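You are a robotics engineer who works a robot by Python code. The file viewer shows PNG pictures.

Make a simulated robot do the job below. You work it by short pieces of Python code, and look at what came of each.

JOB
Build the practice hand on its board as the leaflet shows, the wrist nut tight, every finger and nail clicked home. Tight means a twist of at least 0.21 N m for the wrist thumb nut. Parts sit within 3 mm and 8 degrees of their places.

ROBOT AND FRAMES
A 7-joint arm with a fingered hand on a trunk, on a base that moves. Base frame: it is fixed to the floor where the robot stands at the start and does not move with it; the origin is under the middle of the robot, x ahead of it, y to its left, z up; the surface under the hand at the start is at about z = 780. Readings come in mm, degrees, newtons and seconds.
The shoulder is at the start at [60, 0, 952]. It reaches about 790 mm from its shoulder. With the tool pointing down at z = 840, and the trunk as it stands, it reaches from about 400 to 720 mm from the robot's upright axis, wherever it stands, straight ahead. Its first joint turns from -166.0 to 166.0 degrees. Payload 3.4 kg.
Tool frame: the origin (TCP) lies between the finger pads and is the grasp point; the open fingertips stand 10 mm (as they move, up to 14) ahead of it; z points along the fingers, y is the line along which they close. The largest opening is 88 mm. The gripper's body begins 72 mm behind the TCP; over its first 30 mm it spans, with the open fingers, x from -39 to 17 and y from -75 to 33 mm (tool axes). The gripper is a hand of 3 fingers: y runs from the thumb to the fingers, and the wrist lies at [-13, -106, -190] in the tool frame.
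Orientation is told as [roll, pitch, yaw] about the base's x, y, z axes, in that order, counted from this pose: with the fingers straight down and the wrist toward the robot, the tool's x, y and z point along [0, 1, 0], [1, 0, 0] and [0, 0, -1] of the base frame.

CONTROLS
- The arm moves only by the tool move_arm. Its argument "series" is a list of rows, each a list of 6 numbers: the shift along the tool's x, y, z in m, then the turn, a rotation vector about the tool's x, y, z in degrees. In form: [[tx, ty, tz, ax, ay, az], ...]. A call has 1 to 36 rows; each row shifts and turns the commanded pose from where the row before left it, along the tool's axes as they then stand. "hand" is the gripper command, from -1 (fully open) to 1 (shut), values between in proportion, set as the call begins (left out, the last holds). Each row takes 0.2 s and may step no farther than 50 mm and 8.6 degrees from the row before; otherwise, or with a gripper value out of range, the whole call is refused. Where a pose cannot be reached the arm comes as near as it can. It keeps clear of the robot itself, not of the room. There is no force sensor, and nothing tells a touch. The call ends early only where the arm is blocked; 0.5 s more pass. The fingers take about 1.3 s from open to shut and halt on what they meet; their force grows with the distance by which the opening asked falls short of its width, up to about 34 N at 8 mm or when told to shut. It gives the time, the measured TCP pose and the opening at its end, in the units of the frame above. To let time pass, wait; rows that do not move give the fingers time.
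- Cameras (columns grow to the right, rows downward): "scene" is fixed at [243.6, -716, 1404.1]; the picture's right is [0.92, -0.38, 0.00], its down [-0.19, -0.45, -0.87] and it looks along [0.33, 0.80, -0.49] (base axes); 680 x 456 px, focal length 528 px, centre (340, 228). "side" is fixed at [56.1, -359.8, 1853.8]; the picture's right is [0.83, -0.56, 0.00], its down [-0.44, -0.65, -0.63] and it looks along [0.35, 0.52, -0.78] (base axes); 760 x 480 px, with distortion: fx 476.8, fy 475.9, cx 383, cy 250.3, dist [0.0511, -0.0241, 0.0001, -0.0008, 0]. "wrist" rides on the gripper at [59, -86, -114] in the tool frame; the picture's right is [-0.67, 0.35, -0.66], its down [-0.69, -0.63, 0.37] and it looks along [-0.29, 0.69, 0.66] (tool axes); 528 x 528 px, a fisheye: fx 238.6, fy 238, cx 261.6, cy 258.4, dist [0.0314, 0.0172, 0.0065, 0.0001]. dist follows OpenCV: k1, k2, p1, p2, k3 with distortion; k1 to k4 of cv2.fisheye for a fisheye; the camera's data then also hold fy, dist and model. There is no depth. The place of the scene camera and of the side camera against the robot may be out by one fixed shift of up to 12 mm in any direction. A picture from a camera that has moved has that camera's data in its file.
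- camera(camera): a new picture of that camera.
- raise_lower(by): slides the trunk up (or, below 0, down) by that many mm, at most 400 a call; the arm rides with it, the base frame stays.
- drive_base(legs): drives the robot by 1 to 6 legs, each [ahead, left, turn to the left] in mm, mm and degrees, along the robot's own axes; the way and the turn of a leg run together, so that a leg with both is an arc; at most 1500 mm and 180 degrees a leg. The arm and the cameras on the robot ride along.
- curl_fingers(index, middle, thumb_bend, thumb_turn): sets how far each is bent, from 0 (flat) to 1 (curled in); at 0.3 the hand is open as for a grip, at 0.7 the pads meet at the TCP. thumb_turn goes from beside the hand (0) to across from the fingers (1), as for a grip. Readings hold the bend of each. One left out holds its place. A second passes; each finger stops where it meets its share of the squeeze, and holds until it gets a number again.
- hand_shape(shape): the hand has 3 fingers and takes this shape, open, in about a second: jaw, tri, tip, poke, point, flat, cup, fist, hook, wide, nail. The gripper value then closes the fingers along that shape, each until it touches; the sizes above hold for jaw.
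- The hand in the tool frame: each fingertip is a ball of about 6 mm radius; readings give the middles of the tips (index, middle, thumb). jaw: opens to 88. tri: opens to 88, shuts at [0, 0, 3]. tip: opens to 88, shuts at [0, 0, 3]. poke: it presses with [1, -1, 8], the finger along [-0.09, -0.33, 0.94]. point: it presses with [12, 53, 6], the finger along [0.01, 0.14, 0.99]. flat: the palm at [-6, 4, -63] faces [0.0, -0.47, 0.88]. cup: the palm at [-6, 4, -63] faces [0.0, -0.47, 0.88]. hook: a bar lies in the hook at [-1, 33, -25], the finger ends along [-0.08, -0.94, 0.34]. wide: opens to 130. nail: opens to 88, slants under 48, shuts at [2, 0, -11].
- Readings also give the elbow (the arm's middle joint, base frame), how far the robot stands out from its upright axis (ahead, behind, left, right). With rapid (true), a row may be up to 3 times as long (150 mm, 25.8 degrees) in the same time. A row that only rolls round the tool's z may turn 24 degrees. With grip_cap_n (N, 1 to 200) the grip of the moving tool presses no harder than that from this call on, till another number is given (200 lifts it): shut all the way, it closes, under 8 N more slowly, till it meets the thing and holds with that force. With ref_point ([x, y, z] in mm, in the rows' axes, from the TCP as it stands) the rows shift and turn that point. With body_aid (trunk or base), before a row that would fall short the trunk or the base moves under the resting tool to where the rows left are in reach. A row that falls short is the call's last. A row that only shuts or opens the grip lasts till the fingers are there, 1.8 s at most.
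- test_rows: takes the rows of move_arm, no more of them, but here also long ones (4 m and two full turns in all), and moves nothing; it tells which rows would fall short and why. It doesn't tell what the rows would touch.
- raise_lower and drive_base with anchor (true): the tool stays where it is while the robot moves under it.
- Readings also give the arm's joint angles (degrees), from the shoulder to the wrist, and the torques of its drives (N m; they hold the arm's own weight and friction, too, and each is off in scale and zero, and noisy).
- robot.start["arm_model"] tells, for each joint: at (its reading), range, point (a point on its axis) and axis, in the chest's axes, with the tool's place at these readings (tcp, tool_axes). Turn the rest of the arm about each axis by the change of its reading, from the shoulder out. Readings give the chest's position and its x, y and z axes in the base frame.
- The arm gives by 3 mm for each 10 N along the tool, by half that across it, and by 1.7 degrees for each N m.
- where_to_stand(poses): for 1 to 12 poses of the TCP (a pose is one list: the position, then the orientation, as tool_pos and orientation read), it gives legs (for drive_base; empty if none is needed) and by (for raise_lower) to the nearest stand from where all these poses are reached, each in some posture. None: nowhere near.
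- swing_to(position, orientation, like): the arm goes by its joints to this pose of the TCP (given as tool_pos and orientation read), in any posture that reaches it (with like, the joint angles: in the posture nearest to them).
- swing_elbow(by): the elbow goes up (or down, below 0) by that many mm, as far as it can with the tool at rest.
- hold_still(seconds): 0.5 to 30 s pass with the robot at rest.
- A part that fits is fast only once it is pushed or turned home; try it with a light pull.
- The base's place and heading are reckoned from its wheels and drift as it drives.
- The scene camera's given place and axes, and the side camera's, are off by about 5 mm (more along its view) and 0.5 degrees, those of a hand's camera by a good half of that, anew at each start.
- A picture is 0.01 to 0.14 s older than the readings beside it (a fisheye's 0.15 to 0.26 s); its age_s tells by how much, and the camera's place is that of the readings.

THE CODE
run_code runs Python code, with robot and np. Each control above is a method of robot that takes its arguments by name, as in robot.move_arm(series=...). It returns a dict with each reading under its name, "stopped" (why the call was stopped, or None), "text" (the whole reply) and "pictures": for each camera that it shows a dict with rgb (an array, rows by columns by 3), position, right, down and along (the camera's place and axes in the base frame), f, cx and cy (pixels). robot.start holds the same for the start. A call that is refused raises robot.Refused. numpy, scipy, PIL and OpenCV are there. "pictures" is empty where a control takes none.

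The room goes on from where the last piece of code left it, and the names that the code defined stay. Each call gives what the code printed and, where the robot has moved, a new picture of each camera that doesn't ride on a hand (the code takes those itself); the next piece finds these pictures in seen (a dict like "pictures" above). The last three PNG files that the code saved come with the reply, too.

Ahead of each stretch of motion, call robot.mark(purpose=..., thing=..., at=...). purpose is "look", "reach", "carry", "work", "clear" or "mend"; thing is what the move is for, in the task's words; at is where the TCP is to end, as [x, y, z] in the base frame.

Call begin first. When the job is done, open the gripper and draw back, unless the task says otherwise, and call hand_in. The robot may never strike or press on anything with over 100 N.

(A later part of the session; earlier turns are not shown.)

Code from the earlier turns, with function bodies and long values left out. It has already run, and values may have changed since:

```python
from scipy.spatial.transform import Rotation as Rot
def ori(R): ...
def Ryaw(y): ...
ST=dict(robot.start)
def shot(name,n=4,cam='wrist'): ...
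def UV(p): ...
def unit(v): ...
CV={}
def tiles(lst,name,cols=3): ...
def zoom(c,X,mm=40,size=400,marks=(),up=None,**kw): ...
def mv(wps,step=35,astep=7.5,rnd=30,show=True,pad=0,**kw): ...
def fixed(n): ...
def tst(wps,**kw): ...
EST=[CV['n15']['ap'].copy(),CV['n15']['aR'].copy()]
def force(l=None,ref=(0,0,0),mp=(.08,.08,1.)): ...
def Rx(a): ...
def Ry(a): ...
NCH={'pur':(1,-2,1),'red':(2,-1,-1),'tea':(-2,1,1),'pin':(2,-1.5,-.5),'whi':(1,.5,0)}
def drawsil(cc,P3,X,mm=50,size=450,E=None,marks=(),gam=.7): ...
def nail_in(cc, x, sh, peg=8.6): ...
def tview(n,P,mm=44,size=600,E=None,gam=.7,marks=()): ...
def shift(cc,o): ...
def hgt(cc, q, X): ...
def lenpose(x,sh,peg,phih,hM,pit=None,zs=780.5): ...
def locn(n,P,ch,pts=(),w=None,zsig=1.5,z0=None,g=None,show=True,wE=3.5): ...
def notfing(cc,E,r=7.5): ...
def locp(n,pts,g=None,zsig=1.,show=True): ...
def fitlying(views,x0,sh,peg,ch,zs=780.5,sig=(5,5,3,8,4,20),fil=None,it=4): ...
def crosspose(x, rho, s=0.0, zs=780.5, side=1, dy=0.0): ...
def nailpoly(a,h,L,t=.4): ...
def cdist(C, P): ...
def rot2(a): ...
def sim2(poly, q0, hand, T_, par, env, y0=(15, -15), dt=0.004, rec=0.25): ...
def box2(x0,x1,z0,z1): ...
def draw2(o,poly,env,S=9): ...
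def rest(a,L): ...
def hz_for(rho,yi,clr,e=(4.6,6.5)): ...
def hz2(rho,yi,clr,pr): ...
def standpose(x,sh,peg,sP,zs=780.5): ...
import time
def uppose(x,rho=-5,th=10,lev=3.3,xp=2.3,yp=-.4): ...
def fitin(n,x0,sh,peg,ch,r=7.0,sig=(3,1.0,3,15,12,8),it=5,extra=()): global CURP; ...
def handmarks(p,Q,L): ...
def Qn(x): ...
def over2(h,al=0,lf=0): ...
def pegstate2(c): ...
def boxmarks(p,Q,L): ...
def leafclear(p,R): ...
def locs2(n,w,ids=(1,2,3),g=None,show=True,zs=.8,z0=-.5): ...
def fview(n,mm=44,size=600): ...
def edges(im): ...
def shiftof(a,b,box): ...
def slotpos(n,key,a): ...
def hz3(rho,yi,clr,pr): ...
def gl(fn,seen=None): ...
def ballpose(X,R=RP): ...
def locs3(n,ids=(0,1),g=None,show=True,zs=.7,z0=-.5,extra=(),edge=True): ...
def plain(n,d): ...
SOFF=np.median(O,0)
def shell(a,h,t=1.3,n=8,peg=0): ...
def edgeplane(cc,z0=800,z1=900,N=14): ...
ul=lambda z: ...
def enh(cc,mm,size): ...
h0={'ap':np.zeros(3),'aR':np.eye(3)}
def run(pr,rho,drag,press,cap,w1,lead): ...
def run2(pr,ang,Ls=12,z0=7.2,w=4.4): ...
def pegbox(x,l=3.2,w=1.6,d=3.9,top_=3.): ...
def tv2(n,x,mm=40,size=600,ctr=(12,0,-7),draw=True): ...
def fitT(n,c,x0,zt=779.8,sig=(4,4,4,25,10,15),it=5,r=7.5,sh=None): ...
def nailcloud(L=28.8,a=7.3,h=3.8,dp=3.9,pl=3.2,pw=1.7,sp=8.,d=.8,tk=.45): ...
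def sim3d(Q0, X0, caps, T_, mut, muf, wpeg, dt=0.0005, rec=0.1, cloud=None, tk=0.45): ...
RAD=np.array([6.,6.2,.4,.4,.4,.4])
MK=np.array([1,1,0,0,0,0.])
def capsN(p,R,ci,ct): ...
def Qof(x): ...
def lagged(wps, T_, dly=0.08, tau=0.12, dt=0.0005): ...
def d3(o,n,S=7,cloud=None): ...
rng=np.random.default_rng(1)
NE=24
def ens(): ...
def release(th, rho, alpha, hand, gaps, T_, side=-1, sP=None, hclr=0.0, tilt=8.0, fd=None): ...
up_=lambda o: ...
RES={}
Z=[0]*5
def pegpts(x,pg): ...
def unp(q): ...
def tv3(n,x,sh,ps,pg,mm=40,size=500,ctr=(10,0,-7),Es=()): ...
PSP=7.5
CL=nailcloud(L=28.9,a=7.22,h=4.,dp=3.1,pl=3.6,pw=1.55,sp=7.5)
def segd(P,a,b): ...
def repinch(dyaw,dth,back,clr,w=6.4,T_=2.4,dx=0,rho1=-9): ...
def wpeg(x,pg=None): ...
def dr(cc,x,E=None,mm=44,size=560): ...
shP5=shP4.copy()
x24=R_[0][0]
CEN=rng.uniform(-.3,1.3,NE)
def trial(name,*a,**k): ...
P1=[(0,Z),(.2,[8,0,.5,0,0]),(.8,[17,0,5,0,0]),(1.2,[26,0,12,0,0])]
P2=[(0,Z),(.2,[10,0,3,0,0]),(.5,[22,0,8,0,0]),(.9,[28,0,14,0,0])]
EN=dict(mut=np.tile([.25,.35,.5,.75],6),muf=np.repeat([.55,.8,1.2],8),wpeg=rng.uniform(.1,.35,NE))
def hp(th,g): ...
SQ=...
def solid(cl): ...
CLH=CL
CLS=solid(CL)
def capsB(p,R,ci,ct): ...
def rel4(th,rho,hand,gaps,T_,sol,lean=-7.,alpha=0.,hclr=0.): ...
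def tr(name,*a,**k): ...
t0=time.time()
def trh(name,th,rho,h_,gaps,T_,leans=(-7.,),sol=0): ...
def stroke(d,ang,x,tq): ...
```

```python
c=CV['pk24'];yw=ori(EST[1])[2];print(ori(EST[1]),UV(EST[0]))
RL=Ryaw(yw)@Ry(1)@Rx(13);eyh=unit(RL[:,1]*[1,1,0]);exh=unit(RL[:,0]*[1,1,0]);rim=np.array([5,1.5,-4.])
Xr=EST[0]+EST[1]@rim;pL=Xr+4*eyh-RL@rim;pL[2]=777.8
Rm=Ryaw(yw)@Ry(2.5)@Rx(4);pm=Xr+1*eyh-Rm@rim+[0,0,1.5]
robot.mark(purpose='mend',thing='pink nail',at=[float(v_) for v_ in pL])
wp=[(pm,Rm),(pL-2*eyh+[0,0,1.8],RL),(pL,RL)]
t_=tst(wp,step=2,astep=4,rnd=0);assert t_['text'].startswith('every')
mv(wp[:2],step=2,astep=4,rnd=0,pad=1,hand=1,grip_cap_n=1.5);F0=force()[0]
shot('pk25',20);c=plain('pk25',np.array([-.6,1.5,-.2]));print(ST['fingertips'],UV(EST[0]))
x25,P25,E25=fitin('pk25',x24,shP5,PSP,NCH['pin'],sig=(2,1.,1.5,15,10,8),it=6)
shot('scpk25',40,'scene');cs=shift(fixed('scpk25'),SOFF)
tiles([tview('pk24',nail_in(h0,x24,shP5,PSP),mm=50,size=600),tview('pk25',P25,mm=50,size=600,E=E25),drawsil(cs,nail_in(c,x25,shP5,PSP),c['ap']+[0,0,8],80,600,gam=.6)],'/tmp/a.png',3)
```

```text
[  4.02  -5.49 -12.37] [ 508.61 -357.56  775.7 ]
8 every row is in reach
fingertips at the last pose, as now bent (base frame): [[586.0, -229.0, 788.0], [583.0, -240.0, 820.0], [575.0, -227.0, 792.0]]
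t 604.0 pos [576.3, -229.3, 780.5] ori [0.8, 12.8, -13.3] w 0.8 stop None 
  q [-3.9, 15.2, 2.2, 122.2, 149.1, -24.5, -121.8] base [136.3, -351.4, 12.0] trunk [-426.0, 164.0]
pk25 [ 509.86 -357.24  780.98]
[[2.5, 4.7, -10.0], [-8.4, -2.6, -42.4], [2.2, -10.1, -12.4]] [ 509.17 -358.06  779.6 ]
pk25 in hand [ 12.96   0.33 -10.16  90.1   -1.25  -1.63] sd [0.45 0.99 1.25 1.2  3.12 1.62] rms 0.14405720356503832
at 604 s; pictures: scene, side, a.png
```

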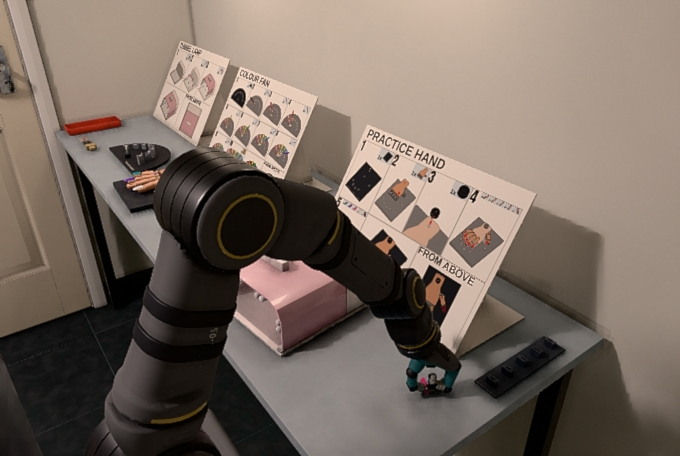

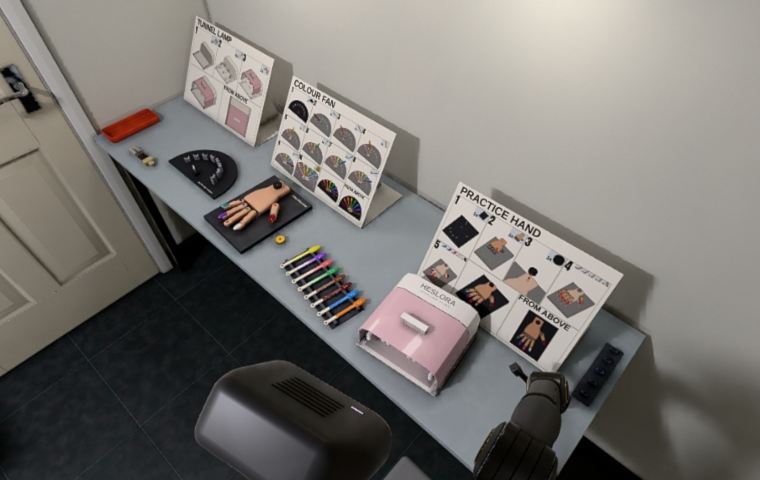

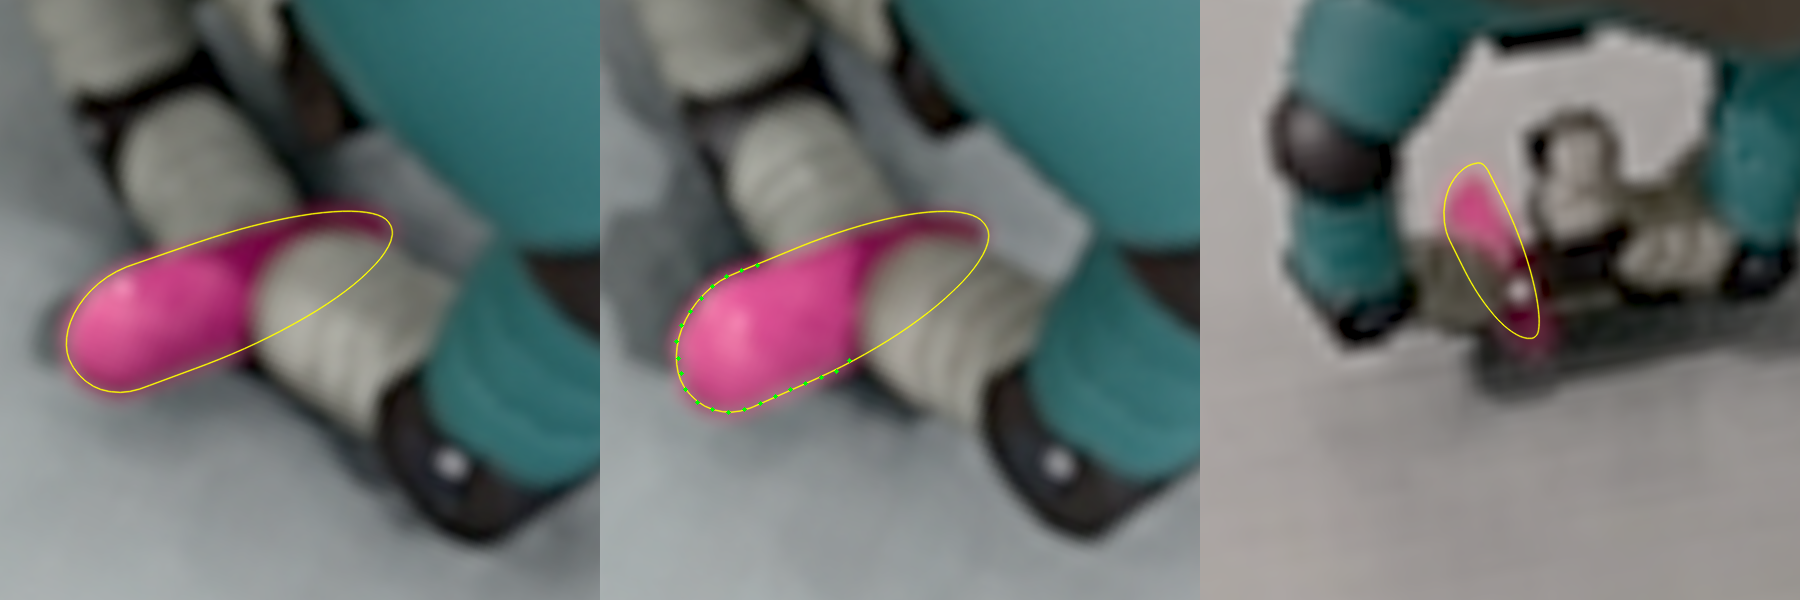

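```python
mv([(pL,RL)],step=1.4,rnd=0,pad=2)
shot('pk26',20);c=plain('pk26',np.array([-.6,1.5,-.2]));print(ST['fingertips'],UV(EST[0]),(force()[0]-F0)[:3])
x26,P26,E26=fitin('pk26',x25,shP5,PSP,NCH['pin'],sig=(2,1.,1.5,15,10,8),it=6);print('lowest',nail_in(c,x26,shP5,PSP)[:,2].min())
shot('scpk26',40,'scene');cs=shift(fixed('scpk26'),SOFF)
tiles([tview('pk25',P25,mm=50,size=600),tview('pk26',P25,mm=50,size=600,E=E26),drawsil(cs,nail_in(c,x26,shP5,PSP),c['ap']+[0,0,8],80,600,gam=.6)],'/tmp/a.png',3)
```

```text
t 605.0 pos [578.3, -231.8, 778.2] ori [0.8, 12.8, -13.3] w 0.8 stop None 
  q [-3.8, 15.9, 2.1, 121.8, 148.9, -24.3, -121.7] base [136.3, -351.4, 12.0] trunk [-426.0, 164.0]
pk26 [ 510.69 -359.48  778.04]
[[2.5, 4.7, -10.0], [-8.4, -2.6, -42.4], [2.2, -10.1, -12.4]] [ 510.98 -358.91  777.8 ] [ 1.13 -0.41 -0.98]
pk26 in hand [ 12.95   0.38 -10.11  89.81   0.9   -0.96] sd [0.35 0.75 0.95 1.14 3.2  1.63] rms 0.22558521673881657
lowest 780.9466248007889
at 605 s; pictures: scene, side, a.png
```

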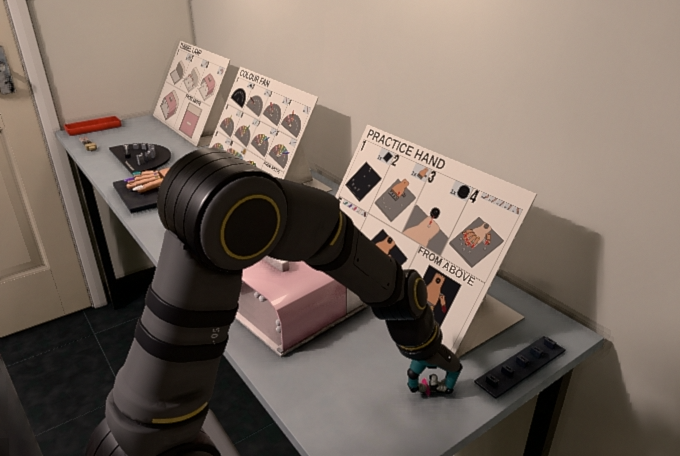

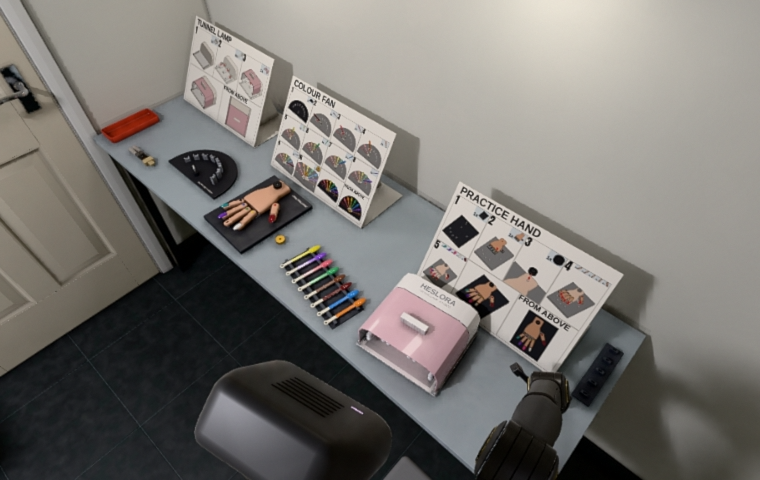

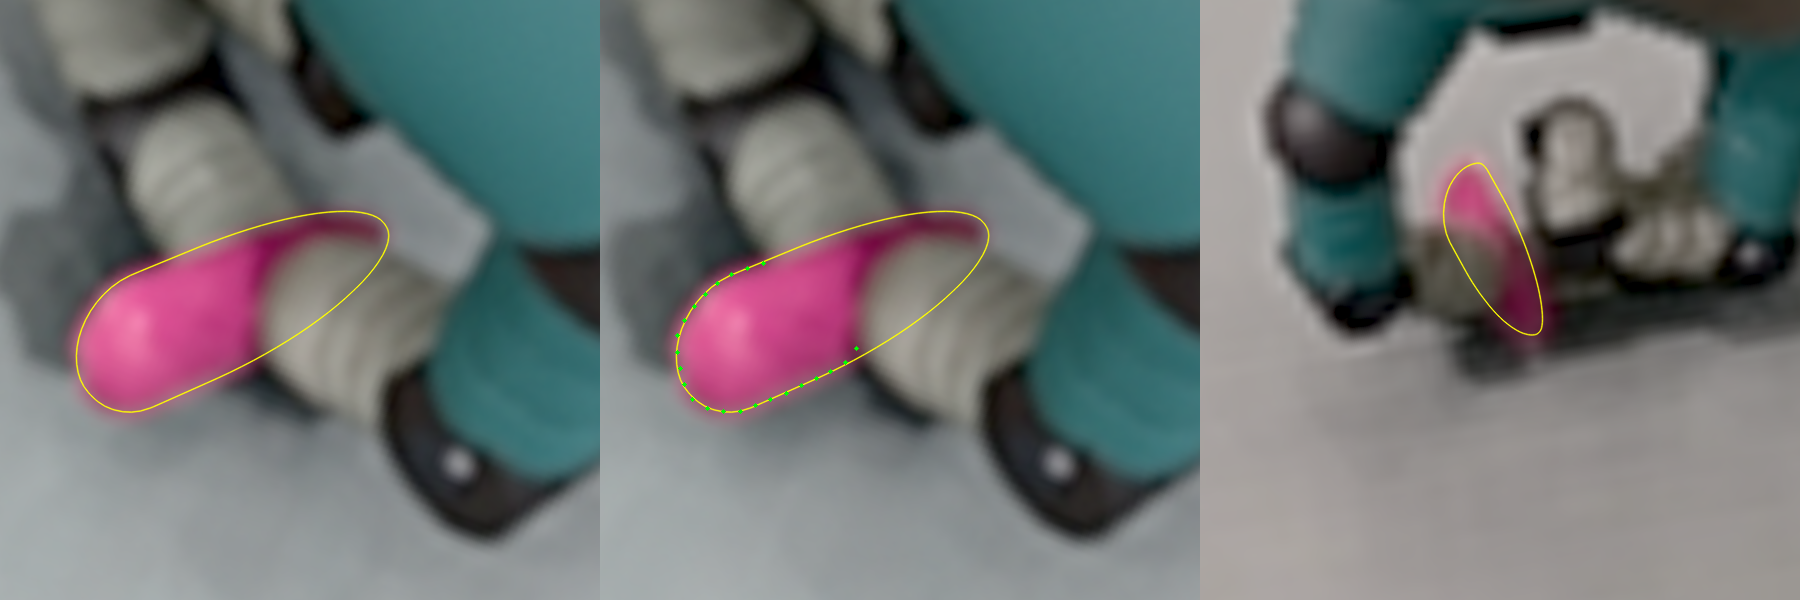

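```python
p_=EST[0].copy()
mv([(p_+2*eyh+[0,0,-1.],RL)],step=1.2,rnd=0,pad=2)
shot('pk27',20);c=plain('pk27',np.array([-.6,1.5,-.2]));print(ST['fingertips'],UV(EST[0]),(force()[0]-F0)[:3])
x27,P27,E27=fitin('pk27',x25,shP5,PSP,NCH['pin'],sig=(2,1.,1.5,15,10,8),it=6);print('lowest',nail_in(c,x27,shP5,PSP)[:,2].min())
shot('scpk27',40,'scene');cs=shift(fixed('scpk27'),SOFF)
tiles([tview('pk26',P25,mm=50,size=600),tview('pk27',P25,mm=50,size=600,E=E27),drawsil(cs,nail_in(c,x27,shP5,PSP),c['ap']+[0,0,8],80,600,gam=.6)],'/tmp/a.png',3)
```

```text
t 606.1 pos [578.6, -229.8, 776.5] ori [0.8, 12.8, -13.3] w 1.0 stop None 
  q [-3.7, 16.4, 2.1, 121.4, 148.8, -24.1, -121.8] base [136.2, -351.4, 12.0] trunk [-426.0, 164.0]
pk27 [ 512.3  -358.95  777.12]
[[3.1, 4.2, -10.5], [-8.4, -2.6, -42.4], [2.2, -10.1, -12.4]] [ 512.79 -359.76  776.8 ] [ 0.9  -0.52 -2.04]
pk27 in hand [ 12.96   0.3  -10.13  81.87  -3.    -0.31] sd [0.34 0.75 0.95 1.28 2.82 1.64] rms 0.12949617776613445
lowest 780.1070770623273
at 606 s; pictures: scene, side, a.png
```

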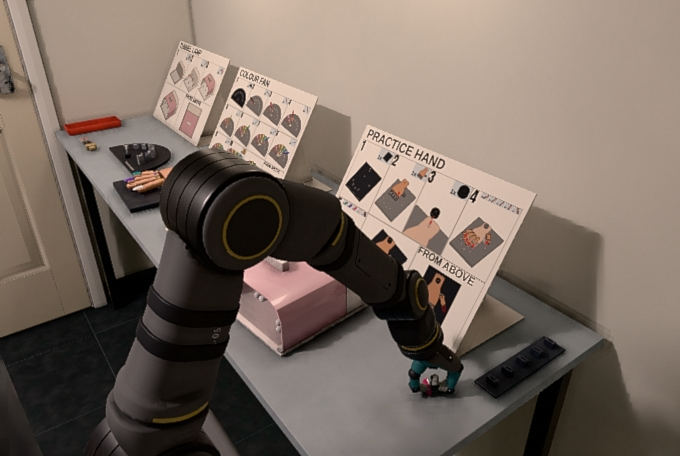

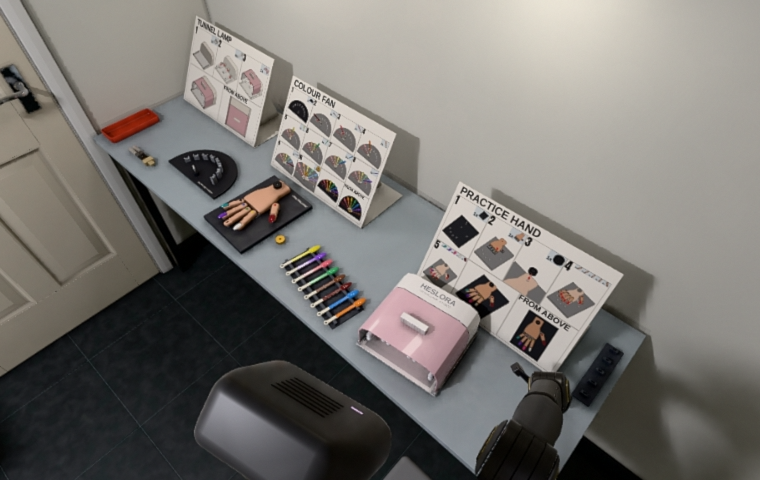

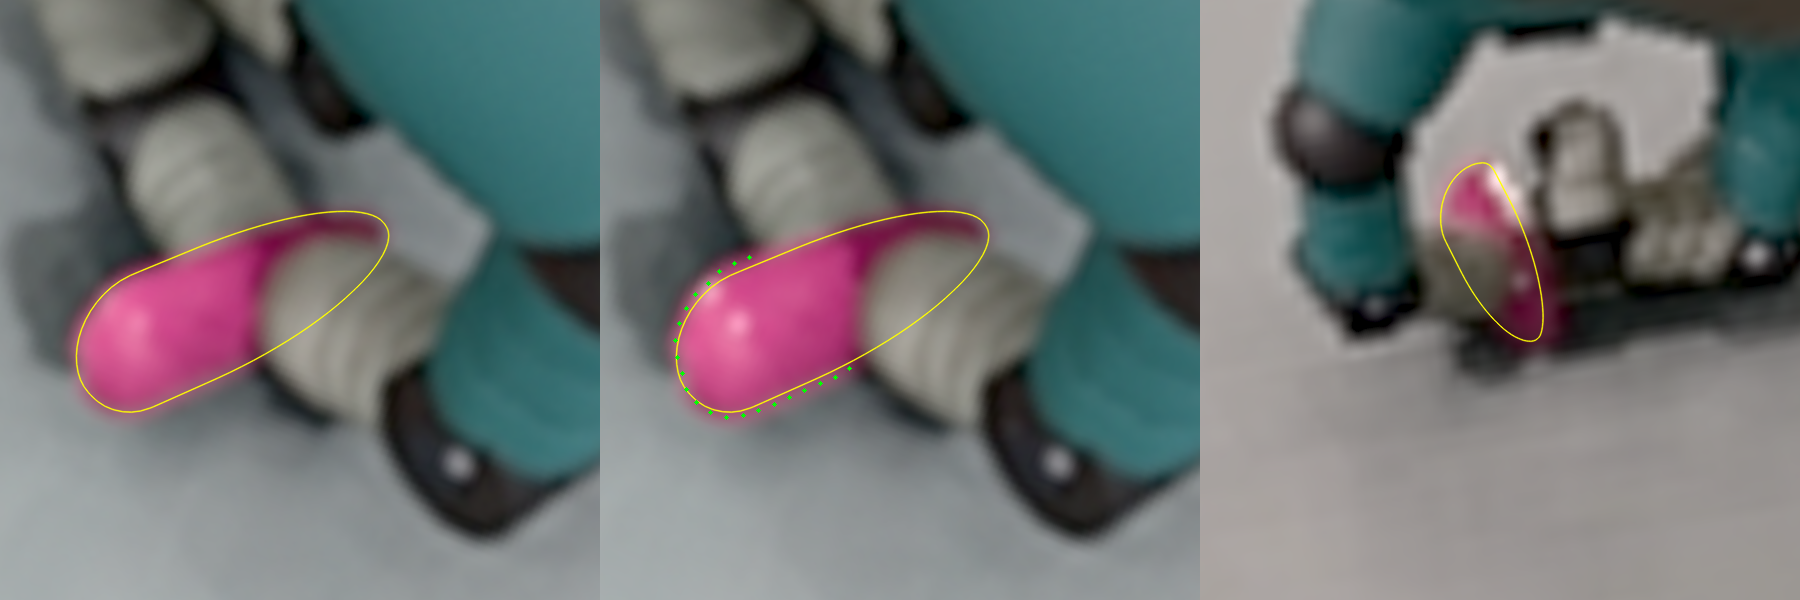

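```python
t0=time.time()
for w,d,ang,x,tq in((5,20,10,4,.3),(9,20,10,4,.3),(16,20,5,0,.3),(16,14,5,3,.4),(9,20,20,4,.4)):
    trh('w%.1f d%d ang%d x%d t%.1f'%(w,d,ang,x,tq),0,13,stroke(d,ang,x,tq),[(0,0),(w/68,w)],tq+1.21,leans=(3.,8.))
print(time.time()-t0)
o=RES['w9.0 d20 ang10 x4 t0.3',8.];print(np.round(np.degrees(np.arctan2(o[-1][2][:,1,0],o[-1][2][:,0,0]))),np.round(o[-1][1][:,:2]-o[0][1][:,:2]).tolist(),up_(o[-1]))
tiles([d3(o[i],n) for n in(9,18) for i in(0,2,4,6,9,14)],'/tmp/a.png',6)
```

```text
w5.0 d20 ang10 x4 t0.3  | h-2.8 l16 ok 16 back [12, 16, 17, 18, 19, 20, 22, 23] other [] | h-2.9 l21 ok 15 back [12, 16, 17, 18, 19, 20, 21, 22, 23] other []
w9.0 d20 ang10 x4 t0.3  | h-2.8 l17 ok 16 back [16, 17, 18, 19, 20, 21, 22, 23] other [] | h-2.9 l21 ok 15 back [9, 14, 16, 17, 18, 19, 20, 22, 23] other []
w16.0 d20 ang5 x0 t0.3  | h-2.8 l16 ok 12 back [8, 9, 12, 14, 16, 17, 18, 19, 20, 21, 22, 23] other [] | h-3.0 l21 ok 12 back [8, 9, 13, 14, 16, 17, 18, 19, 20, 21, 22, 23] other []
w16.0 d14 ang5 x3 t0.4  | h-2.6 l15 ok 14 back [8, 10, 12, 16, 17, 18, 19, 20, 22, 23] other [] | h-2.8 l21 ok 13 back [5, 9, 12, 16, 17, 18, 19, 20, 21, 22, 23] other []
w9.0 d20 ang20 x4 t0.4  | h-2.8 l16 ok 17 back [9, 16, 17, 19, 20, 21, 23] other [] | h-3.1 l21 ok 15 back [8, 9, 16, 17, 18, 19, 20, 21, 23] other []
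59.34268069267273
[-87. -98. -97. -95. -94. -86. -93. -95. -74. -20. -75. -70. -79. -77. -32. -93.   3.  22.   9.  -1.   3. -72. -52.  -0.] [[11.0, -4.0], [5.0, -1.0], [7.0, -2.0], [6.0, -2.0], [7.0, -2.0], [16.0, -4.0], [6.0, -1.0], [6.0, -1.0], [22.0, -4.0], [14.0, -17.0], [12.0, -3.0], [13.0, -3.0], [13.0, -3.0], [14.0, -3.0], [9.0, -15.0], [6.0, -1.0], [21.0, -21.0], [22.0, -21.0], [22.0, -19.0], [17.0, -18.0], [19.0, -20.0], [17.0, -3.0], [13.0, -10.0], [22.0, -18.0]] [ 74  74  74  74  74  74  74  74  74 -89  74  74  74  74 -86  74 -89 -89 -85 -86 -87  74 -86 -87]
at 606 s; pictures: a.png
```

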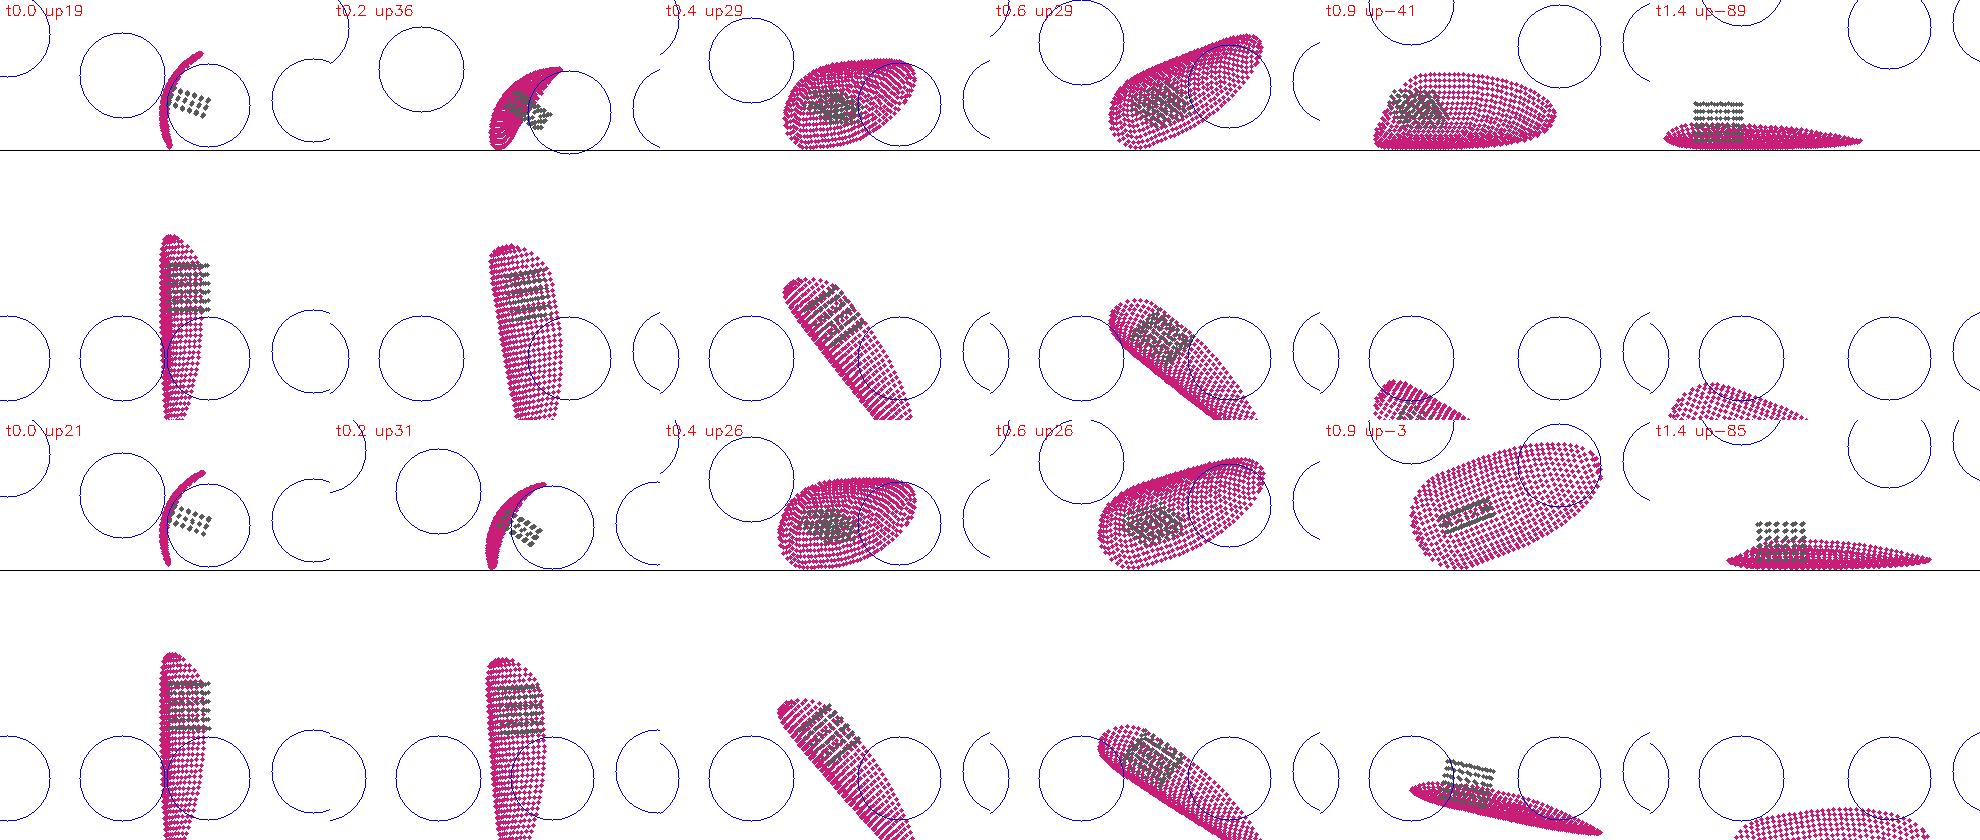

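```python
t0=time.time()
for w in(6,14):
  for d,ang,x,tq in((20,15,0,.3),(20,15,-8,.3),(20,0,-16,.4),(14,25,-16,.4),(30,10,-8,.2),(20,35,0,.3),(8,0,-22,.5)):
    trh('w%.1f d%d ang%d x%d t%.1f'%(w,d,ang,x,tq),0,13,stroke(d,ang,x,tq),[(0,0),(w/68,w)],tq+1.01,leans=(5.,))
print(time.time()-t0)
```

```text
w6.0 d20 ang15 x0 t0.3  | h-3.0 l18 ok 18 back [16, 17, 18, 19, 20, 23] other []
w6.0 d20 ang15 x-8 t0.3  | h-2.7 l18 ok 16 back [9, 16, 17, 18, 19, 20, 21, 23] other []
w6.0 d20 ang0 x-16 t0.4  | h-3.0 l18 ok 12 back [16, 17, 18, 19, 23] other [-2, 1, -17, -1, -6, -15, 1]
w6.0 d14 ang25 x-16 t0.4  | h-2.8 l18 ok 15 back [12, 16, 17, 18, 19, 20, 21, 22, 23] other []
w6.0 d30 ang10 x-8 t0.2  | h-2.9 l18 ok 18 back [16, 17, 18, 20, 21, 23] other []
w6.0 d20 ang35 x0 t0.3  | h-2.8 l18 ok 11 back [8, 9, 11, 12, 14, 16, 17, 18, 19, 20, 21, 22, 23] other []
w6.0 d8 ang0 x-22 t0.5  | h-2.8 l19 ok 13 back [8, 12, 14, 17, 18, 19, 20, 21, 22, 23] other [10]
w14.0 d20 ang15 x0 t0.3  | h-2.7 l18 ok 14 back [9, 13, 16, 17, 18, 19, 20, 21, 22, 23] other []
w14.0 d20 ang15 x-8 t0.3  | h-2.9 l18 ok 13 back [8, 9, 12, 16, 17, 18, 19, 20, 21, 22, 23] other []
w14.0 d20 ang0 x-16 t0.4  | h-2.6 l18 ok 13 back [8, 9, 14, 16, 17, 18, 19, 20, 21, 22, 23] other []
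w14.0 d14 ang25 x-16 t0.4  | h-2.9 l19 ok 14 back [8, 9, 16, 17, 18, 19, 20, 21, 22, 23] other []
w14.0 d30 ang10 x-8 t0.2  | h-2.9 l18 ok 11 back [8, 9, 10, 12, 14, 16, 17, 18, 19, 20, 21, 22, 23] other []
w14.0 d20 ang35 x0 t0.3  | h-2.8 l18 ok 13 back [8, 9, 14, 16, 17, 18, 19, 20, 21, 22, 23] other []
w14.0 d8 ang0 x-22 t0.5  | h-3.0 l18 ok 12 back [8, 9, 12, 13, 16, 17, 18, 19, 20, 21, 22, 23] other []
76.78785991668701
at 606 s; pictures: none, as the robot has not moved
```

```python
t0=time.time()
EN=dict(mut=np.tile([.25,.35,.5,.75],6),muf=np.repeat([.7,1.,1.4],8),wpeg=rng.uniform(.1,.35,NE))
def st2(d,x,dr,w,tq):
    dz=(6.5+w/2)*np.sin(np.radians(dr));return [(0,Z),(.2,[4,0,0,0,0]),(.2+tq,[d,x,dz+.3,0,dr]),(1.6,[d,x,dz+.3,0,dr])]
for w,d,x,dr,tq in((6,16,0,0,.5),(6,16,0,-20,.6),(12,16,0,-20,.6),(12,24,0,-20,.6),(12,20,-8,-20,.6),(12,20,8,-20,.6),(20,12,0,-20,.6),(12,45,0,-8,.2)):
    nm='w%d d%d x%d dr%d t%.1f'%(w,d,x,dr,tq);o,ps=rel4(0,13,st2(d,x,dr,w,tq),[(0,0),(w/68,w)],1.51,0,lean=6.);RES[nm]=o;print(nm,up_(o[-1]).tolist())
print(time.time()-t0)
tiles([d3(RES[k][i],18) for k in('w6 d16 x0 dr0 t0.5','w12 d24 x0 dr-20 t0.6') for i in(0,3,5,7,10,15)],'/tmp/a.png',6)
```

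```text
w6 d16 x0 dr0 t0.5 [69, 34, 72, 33, 35, 74, 33, 32, 25, 34, 33, 33, 30, 35, 30, 34, 33, 32, 30, 33, 32, 34, 33, 33]
w6 d16 x0 dr-20 t0.6 [32, 32, 73, 40, 32, 31, 34, 73, 32, 28, 32, 31, 31, 36, 33, 34, 30, 31, 30, 33, 32, 33, 26, 34]
w12 d16 x0 dr-20 t0.6 [38, 41, 65, 49, 37, 70, 42, 47, 36, 29, 35, 70, 69, 36, 36, 37, 37, 36, 36, 37, 36, 35, 34, 37]
w12 d24 x0 dr-20 t0.6 [44, 48, 74, 62, 40, 47, 48, 63, 36, 33, 36, 43, 33, 40, 38, 39, 36, 32, 37, 37, 33, 35, 35, 35]
w12 d20 x-8 dr-20 t0.6 [43, 42, 72, 50, 38, 39, 44, 68, 37, 36, 30, 43, 36, 37, 37, 32, 36, 37, 33, 30, 32, 38, 35, 36]
w12 d20 x8 dr-20 t0.6 [39, 49, 64, 60, 43, 44, 56, 61, 44, 45, 45, 55, 42, 49, 50, 53, 40, 49, 47, 49, 47, 43, 46, 53]
w20 d12 x0 dr-20 t0.6 [74, 45, 74, 50, 43, 44, 73, 74, 41, 39, 42, 43, 42, 47, 38, 41, 42, 35, 42, 48, 42, 39, 34, 39]
w12 d45 x0 dr-8 t0.2 [38, 39, 74, 58, 38, 71, 39, 74, 33, 39, 38, 38, 38, 42, 37, 39, 37, 35, 33, 40, 37, 37, 32, 39]
52.28244161605835
at 606 s; pictures: a.png
```

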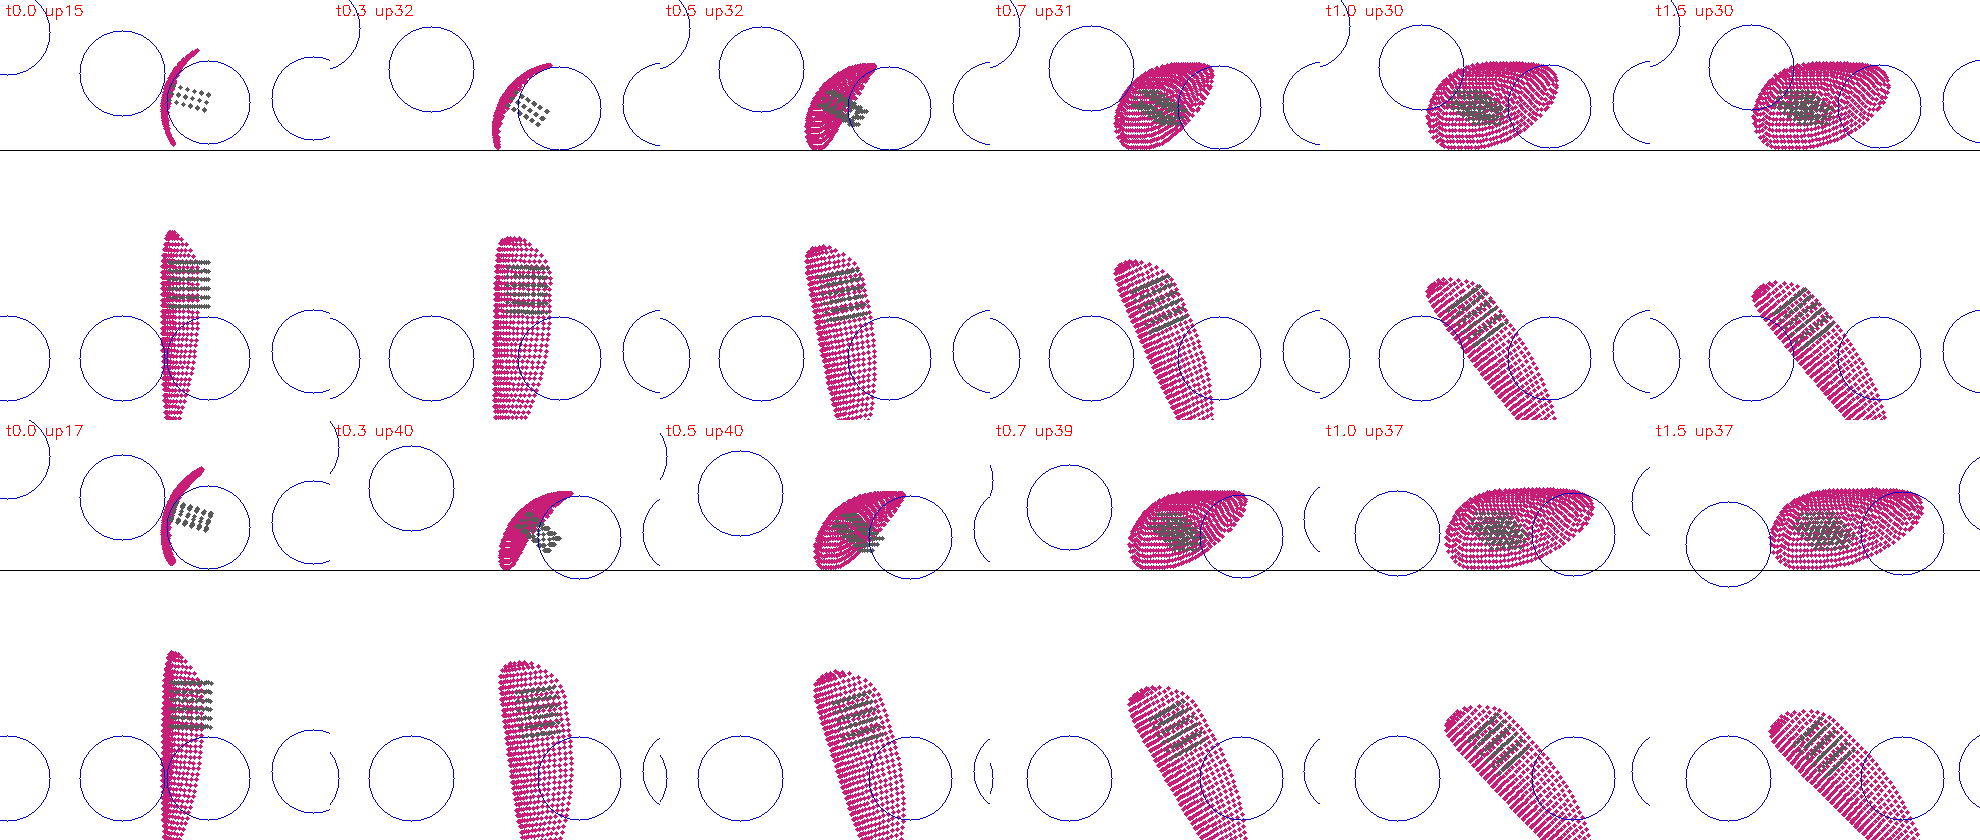

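```python
t0=time.time()
def st3(d,x,dr,w,tq):
    dz=(6.5+w/2)*np.sin(np.radians(dr))*.8;return [(0,Z),(.2,[3,1,0,0,0]),(.2+tq,[d,x,dz+.3,0,dr]),(1.3,[d,x,dz+.3,0,dr]),(1.7,[d+8,x+4,dz+12,0,dr])]
for w,d,x,dr,tq in((16,14,12,-12,.6),(16,10,18,-12,.6),(16,18,20,-12,.7),(24,8,12,-12,.6),(24,14,22,-12,.7),(16,14,12,0,.6),(16,4,14,-12,.6)):
    nm='w%d d%d x%d dr%d t%.1f'%(w,d,x,dr,tq);o,ps=rel4(0,13,st3(d,x,dr,w,tq),[(0,0),(w/68,w)],2.31,0,lean=6.);RES[nm]=o;print(nm,up_(o[13]).tolist(),'\n     end',up_(o[-1]).tolist())
print(time.time()-t0)
tiles([d3(RES[k][i],18) for k in('w16 d14 x12 dr-12 t0.6','w24 d14 x22 dr-12 t0.7') for i in(0,4,7,9,13,23)],'/tmp/a.png',6)
```

```text
w16 d14 x12 dr-12 t0.6 [38, 42, 72, 74, 72, 44, 43, 74, 41, 38, 35, 38, 38, 43, 37, 40, 37, 36, 39, 40, 38, 37, 30, 40] 
     end [74, 74, 74, 74, 74, 74, 74, 74, -87, -85, 74, 74, 73, -89, 71, -81, -88, -86, -82, -77, -88, -90, -89, -85]
w16 d10 x18 dr-12 t0.6 [68, 47, -75, 57, 74, 74, 49, 64, 41, 42, 43, 45, 44, 46, 43, 46, 37, 44, 43, 47, 41, 38, 39, 44] 
     end [74, 74, -88, 74, 74, 74, 74, 74, -89, -88, 74, 74, -90, -89, -88, -89, -89, -84, -90, -73, -88, 74, -81, -77]
w16 d18 x20 dr-12 t0.7 [70, 63, 74, 62, 67, 62, 63, 74, 43, 44, 53, 56, 42, 48, 44, 58, 40, 41, 47, 46, 42, 40, 41, 45] 
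     end [74, 74, 74, 74, 74, 74, 74, 74, -85, -85, 74, 74, 74, -86, 74, 74, -89, -90, -87, -82, -86, 72, -87, -80]
w24 d8 x12 dr-12 t0.6 [45, 43, 74, 54, 74, 43, 45, 48, 42, 41, 42, 41, 42, 47, 42, 51, 38, 43, 47, 47, 49, 39, 42, 45] 
     end [74, 74, 74, 74, 74, 74, 74, 74, -87, -88, 74, 74, 73, -88, -81, -76, -89, -87, -86, -74, -26, -88, -82, -85]
w24 d14 x22 dr-12 t0.7 [63, 74, 74, 74, 63, 74, 63, 74, 53, 60, 54, 59, 46, 52, 61, 54, 46, 52, 50, 50, 50, 45, 55, 50] 
     end [74, 74, 74, 74, 74, 74, 74, 74, -87, 74, 74, 74, 74, -82, 74, -65, -82, -80, -79, -82, -88, 71, -88, -79]
w16 d14 x12 dr0 t0.6 [45, 42, 74, 51, 42, 74, 44, 60, 37, 43, 42, 74, 42, 44, 40, 52, 36, 39, 40, 45, 41, 43, 42, 42] 
     end [74, 74, 74, 74, -86, 74, -83, 74, -83, -85, -85, 74, -87, -88, -81, -85, -89, -88, -82, -86, -85, -88, -88, -84]
w16 d4 x14 dr-12 t0.6 [38, 38, 51, 45, 38, 38, 40, 41, 37, 38, 38, 37, 34, 44, 36, 42, 37, 38, 37, 41, 41, 37, 37, 41] 
     end [74, 74, 74, 74, 74, 74, 74, 74, -86, -86, 74, 74, 74, -83, 74, -73, -89, -87, -83, -78, -89, -85, 72, -75]
63.16829824447632
at 606 s; pictures: a.png
```

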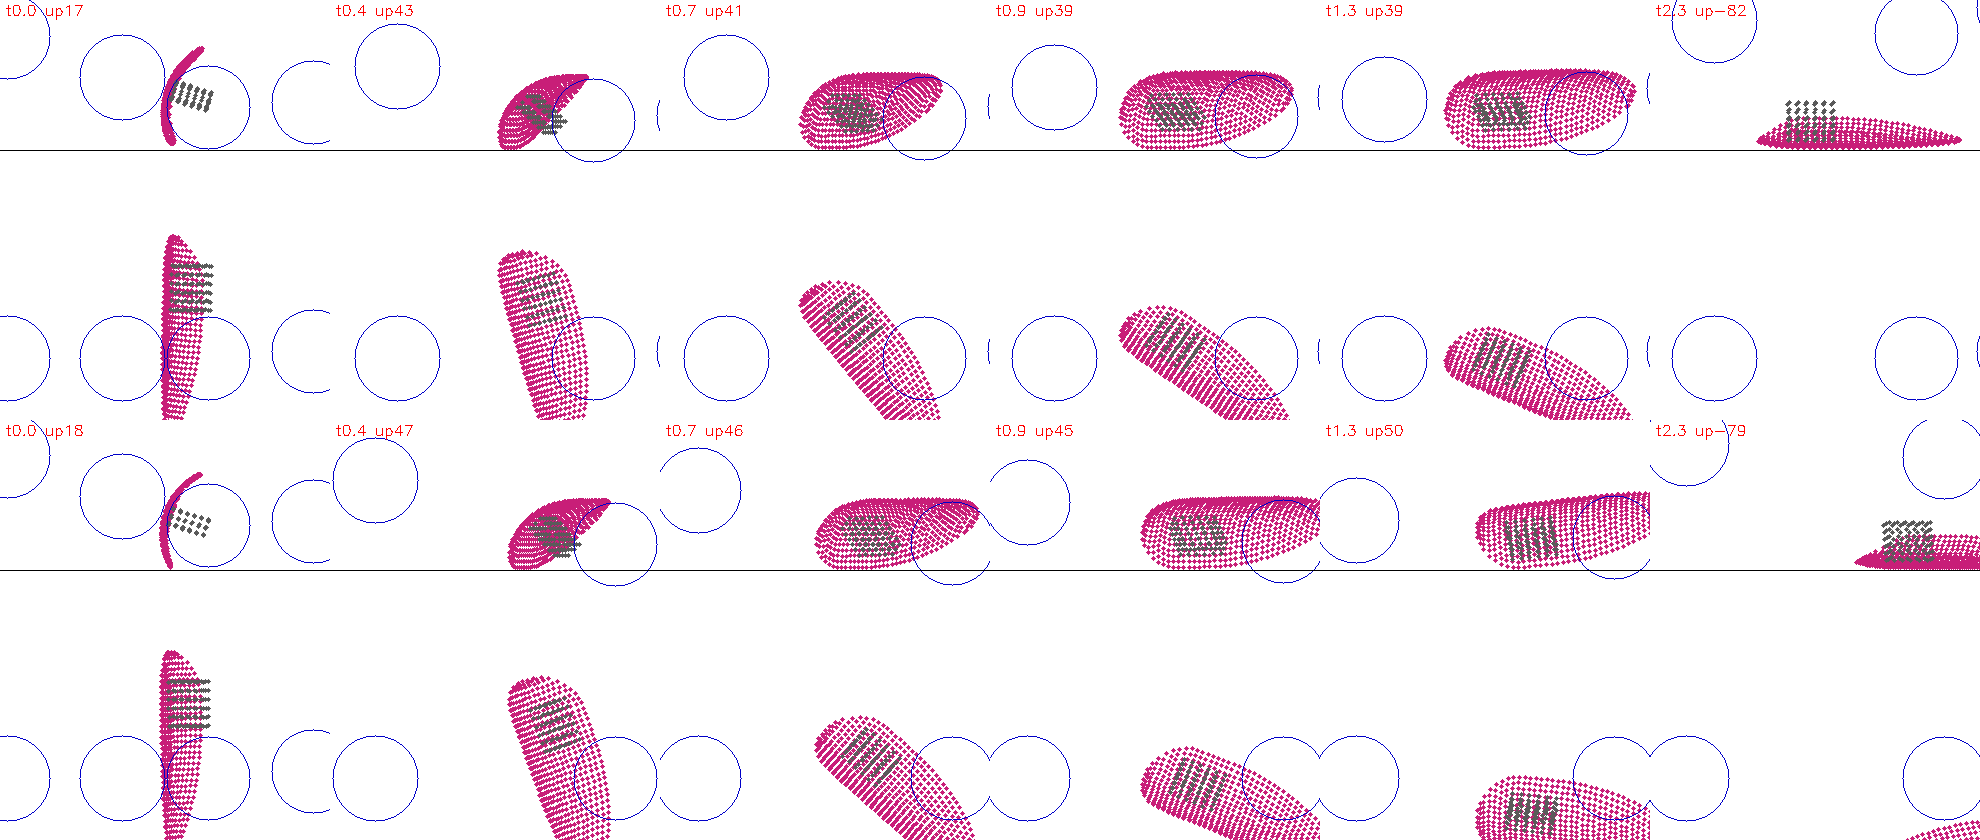

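```python
p_=EST[0].copy();RL2=Ryaw(yw)@Ry(1)@Rx(7)
ci=np.array([3,4.5,-10.5]);ci2=np.array([2.5,12.,-10.3]);I0=p_+RL@ci
pE=I0+16*eyh+4*exh+[0,0,1.0]-RL2@ci2
robot.mark(purpose='mend',thing='pink nail',at=[float(v_) for v_ in pE]);print(pE-p_)
wp=[(p_+4*eyh+1*exh+[0,0,1.4],RL),(pE,RL2)]
t_=tst(wp,step=4.5,astep=3,rnd=0);assert t_['text'].startswith('every')
mv(wp,step=4.5,astep=3,rnd=0,pad=2,hand=.72,grip_cap_n=20)
shot('pk28',20);c=plain('pk28',np.array([-.6,1.5,-.2]));print(ST['fingertips'],UV(EST[0]),(force()[0]-F0)[:3])
shot('scpk28',40,'scene');cs=shift(fixed('scpk28'),SOFF)
tiles([tv2('pk28',0,mm=60,size=700,ctr=(6,0,-5),draw=False),zoom(cs,c['ap']+[0,0,8],70,700,gam=.6)['im']],'/tmp/a.png',2)
```

```text
[10.33  2.4   1.47]
4 every row is in reach
fingertips at the last pose, as now bent (base frame): [[597.0, -228.0, 789.0], [591.0, -238.0, 820.0], [584.0, -226.0, 791.0]]
t 607.9 pos [590.5, -227.5, 779.4] ori [1.0, 7.0, -13.2] w 12.7 stop None 
  q [-11.7, 16.1, -4.6, 123.4, 135.3, -20.0, -106.8] base [136.3, -351.4, 12.0] trunk [-426.0, 164.0]
pk28 [ 524.13 -358.05  779.23]
[[2.1, 11.9, -10.4], [-6.1, -3.2, -40.6], [1.8, -12.7, -12.3]] [ 523.4  -359.75  778.27] [ 0.85 -0.02 -0.77]
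at 608 s; pictures: scene, side, a.png
```

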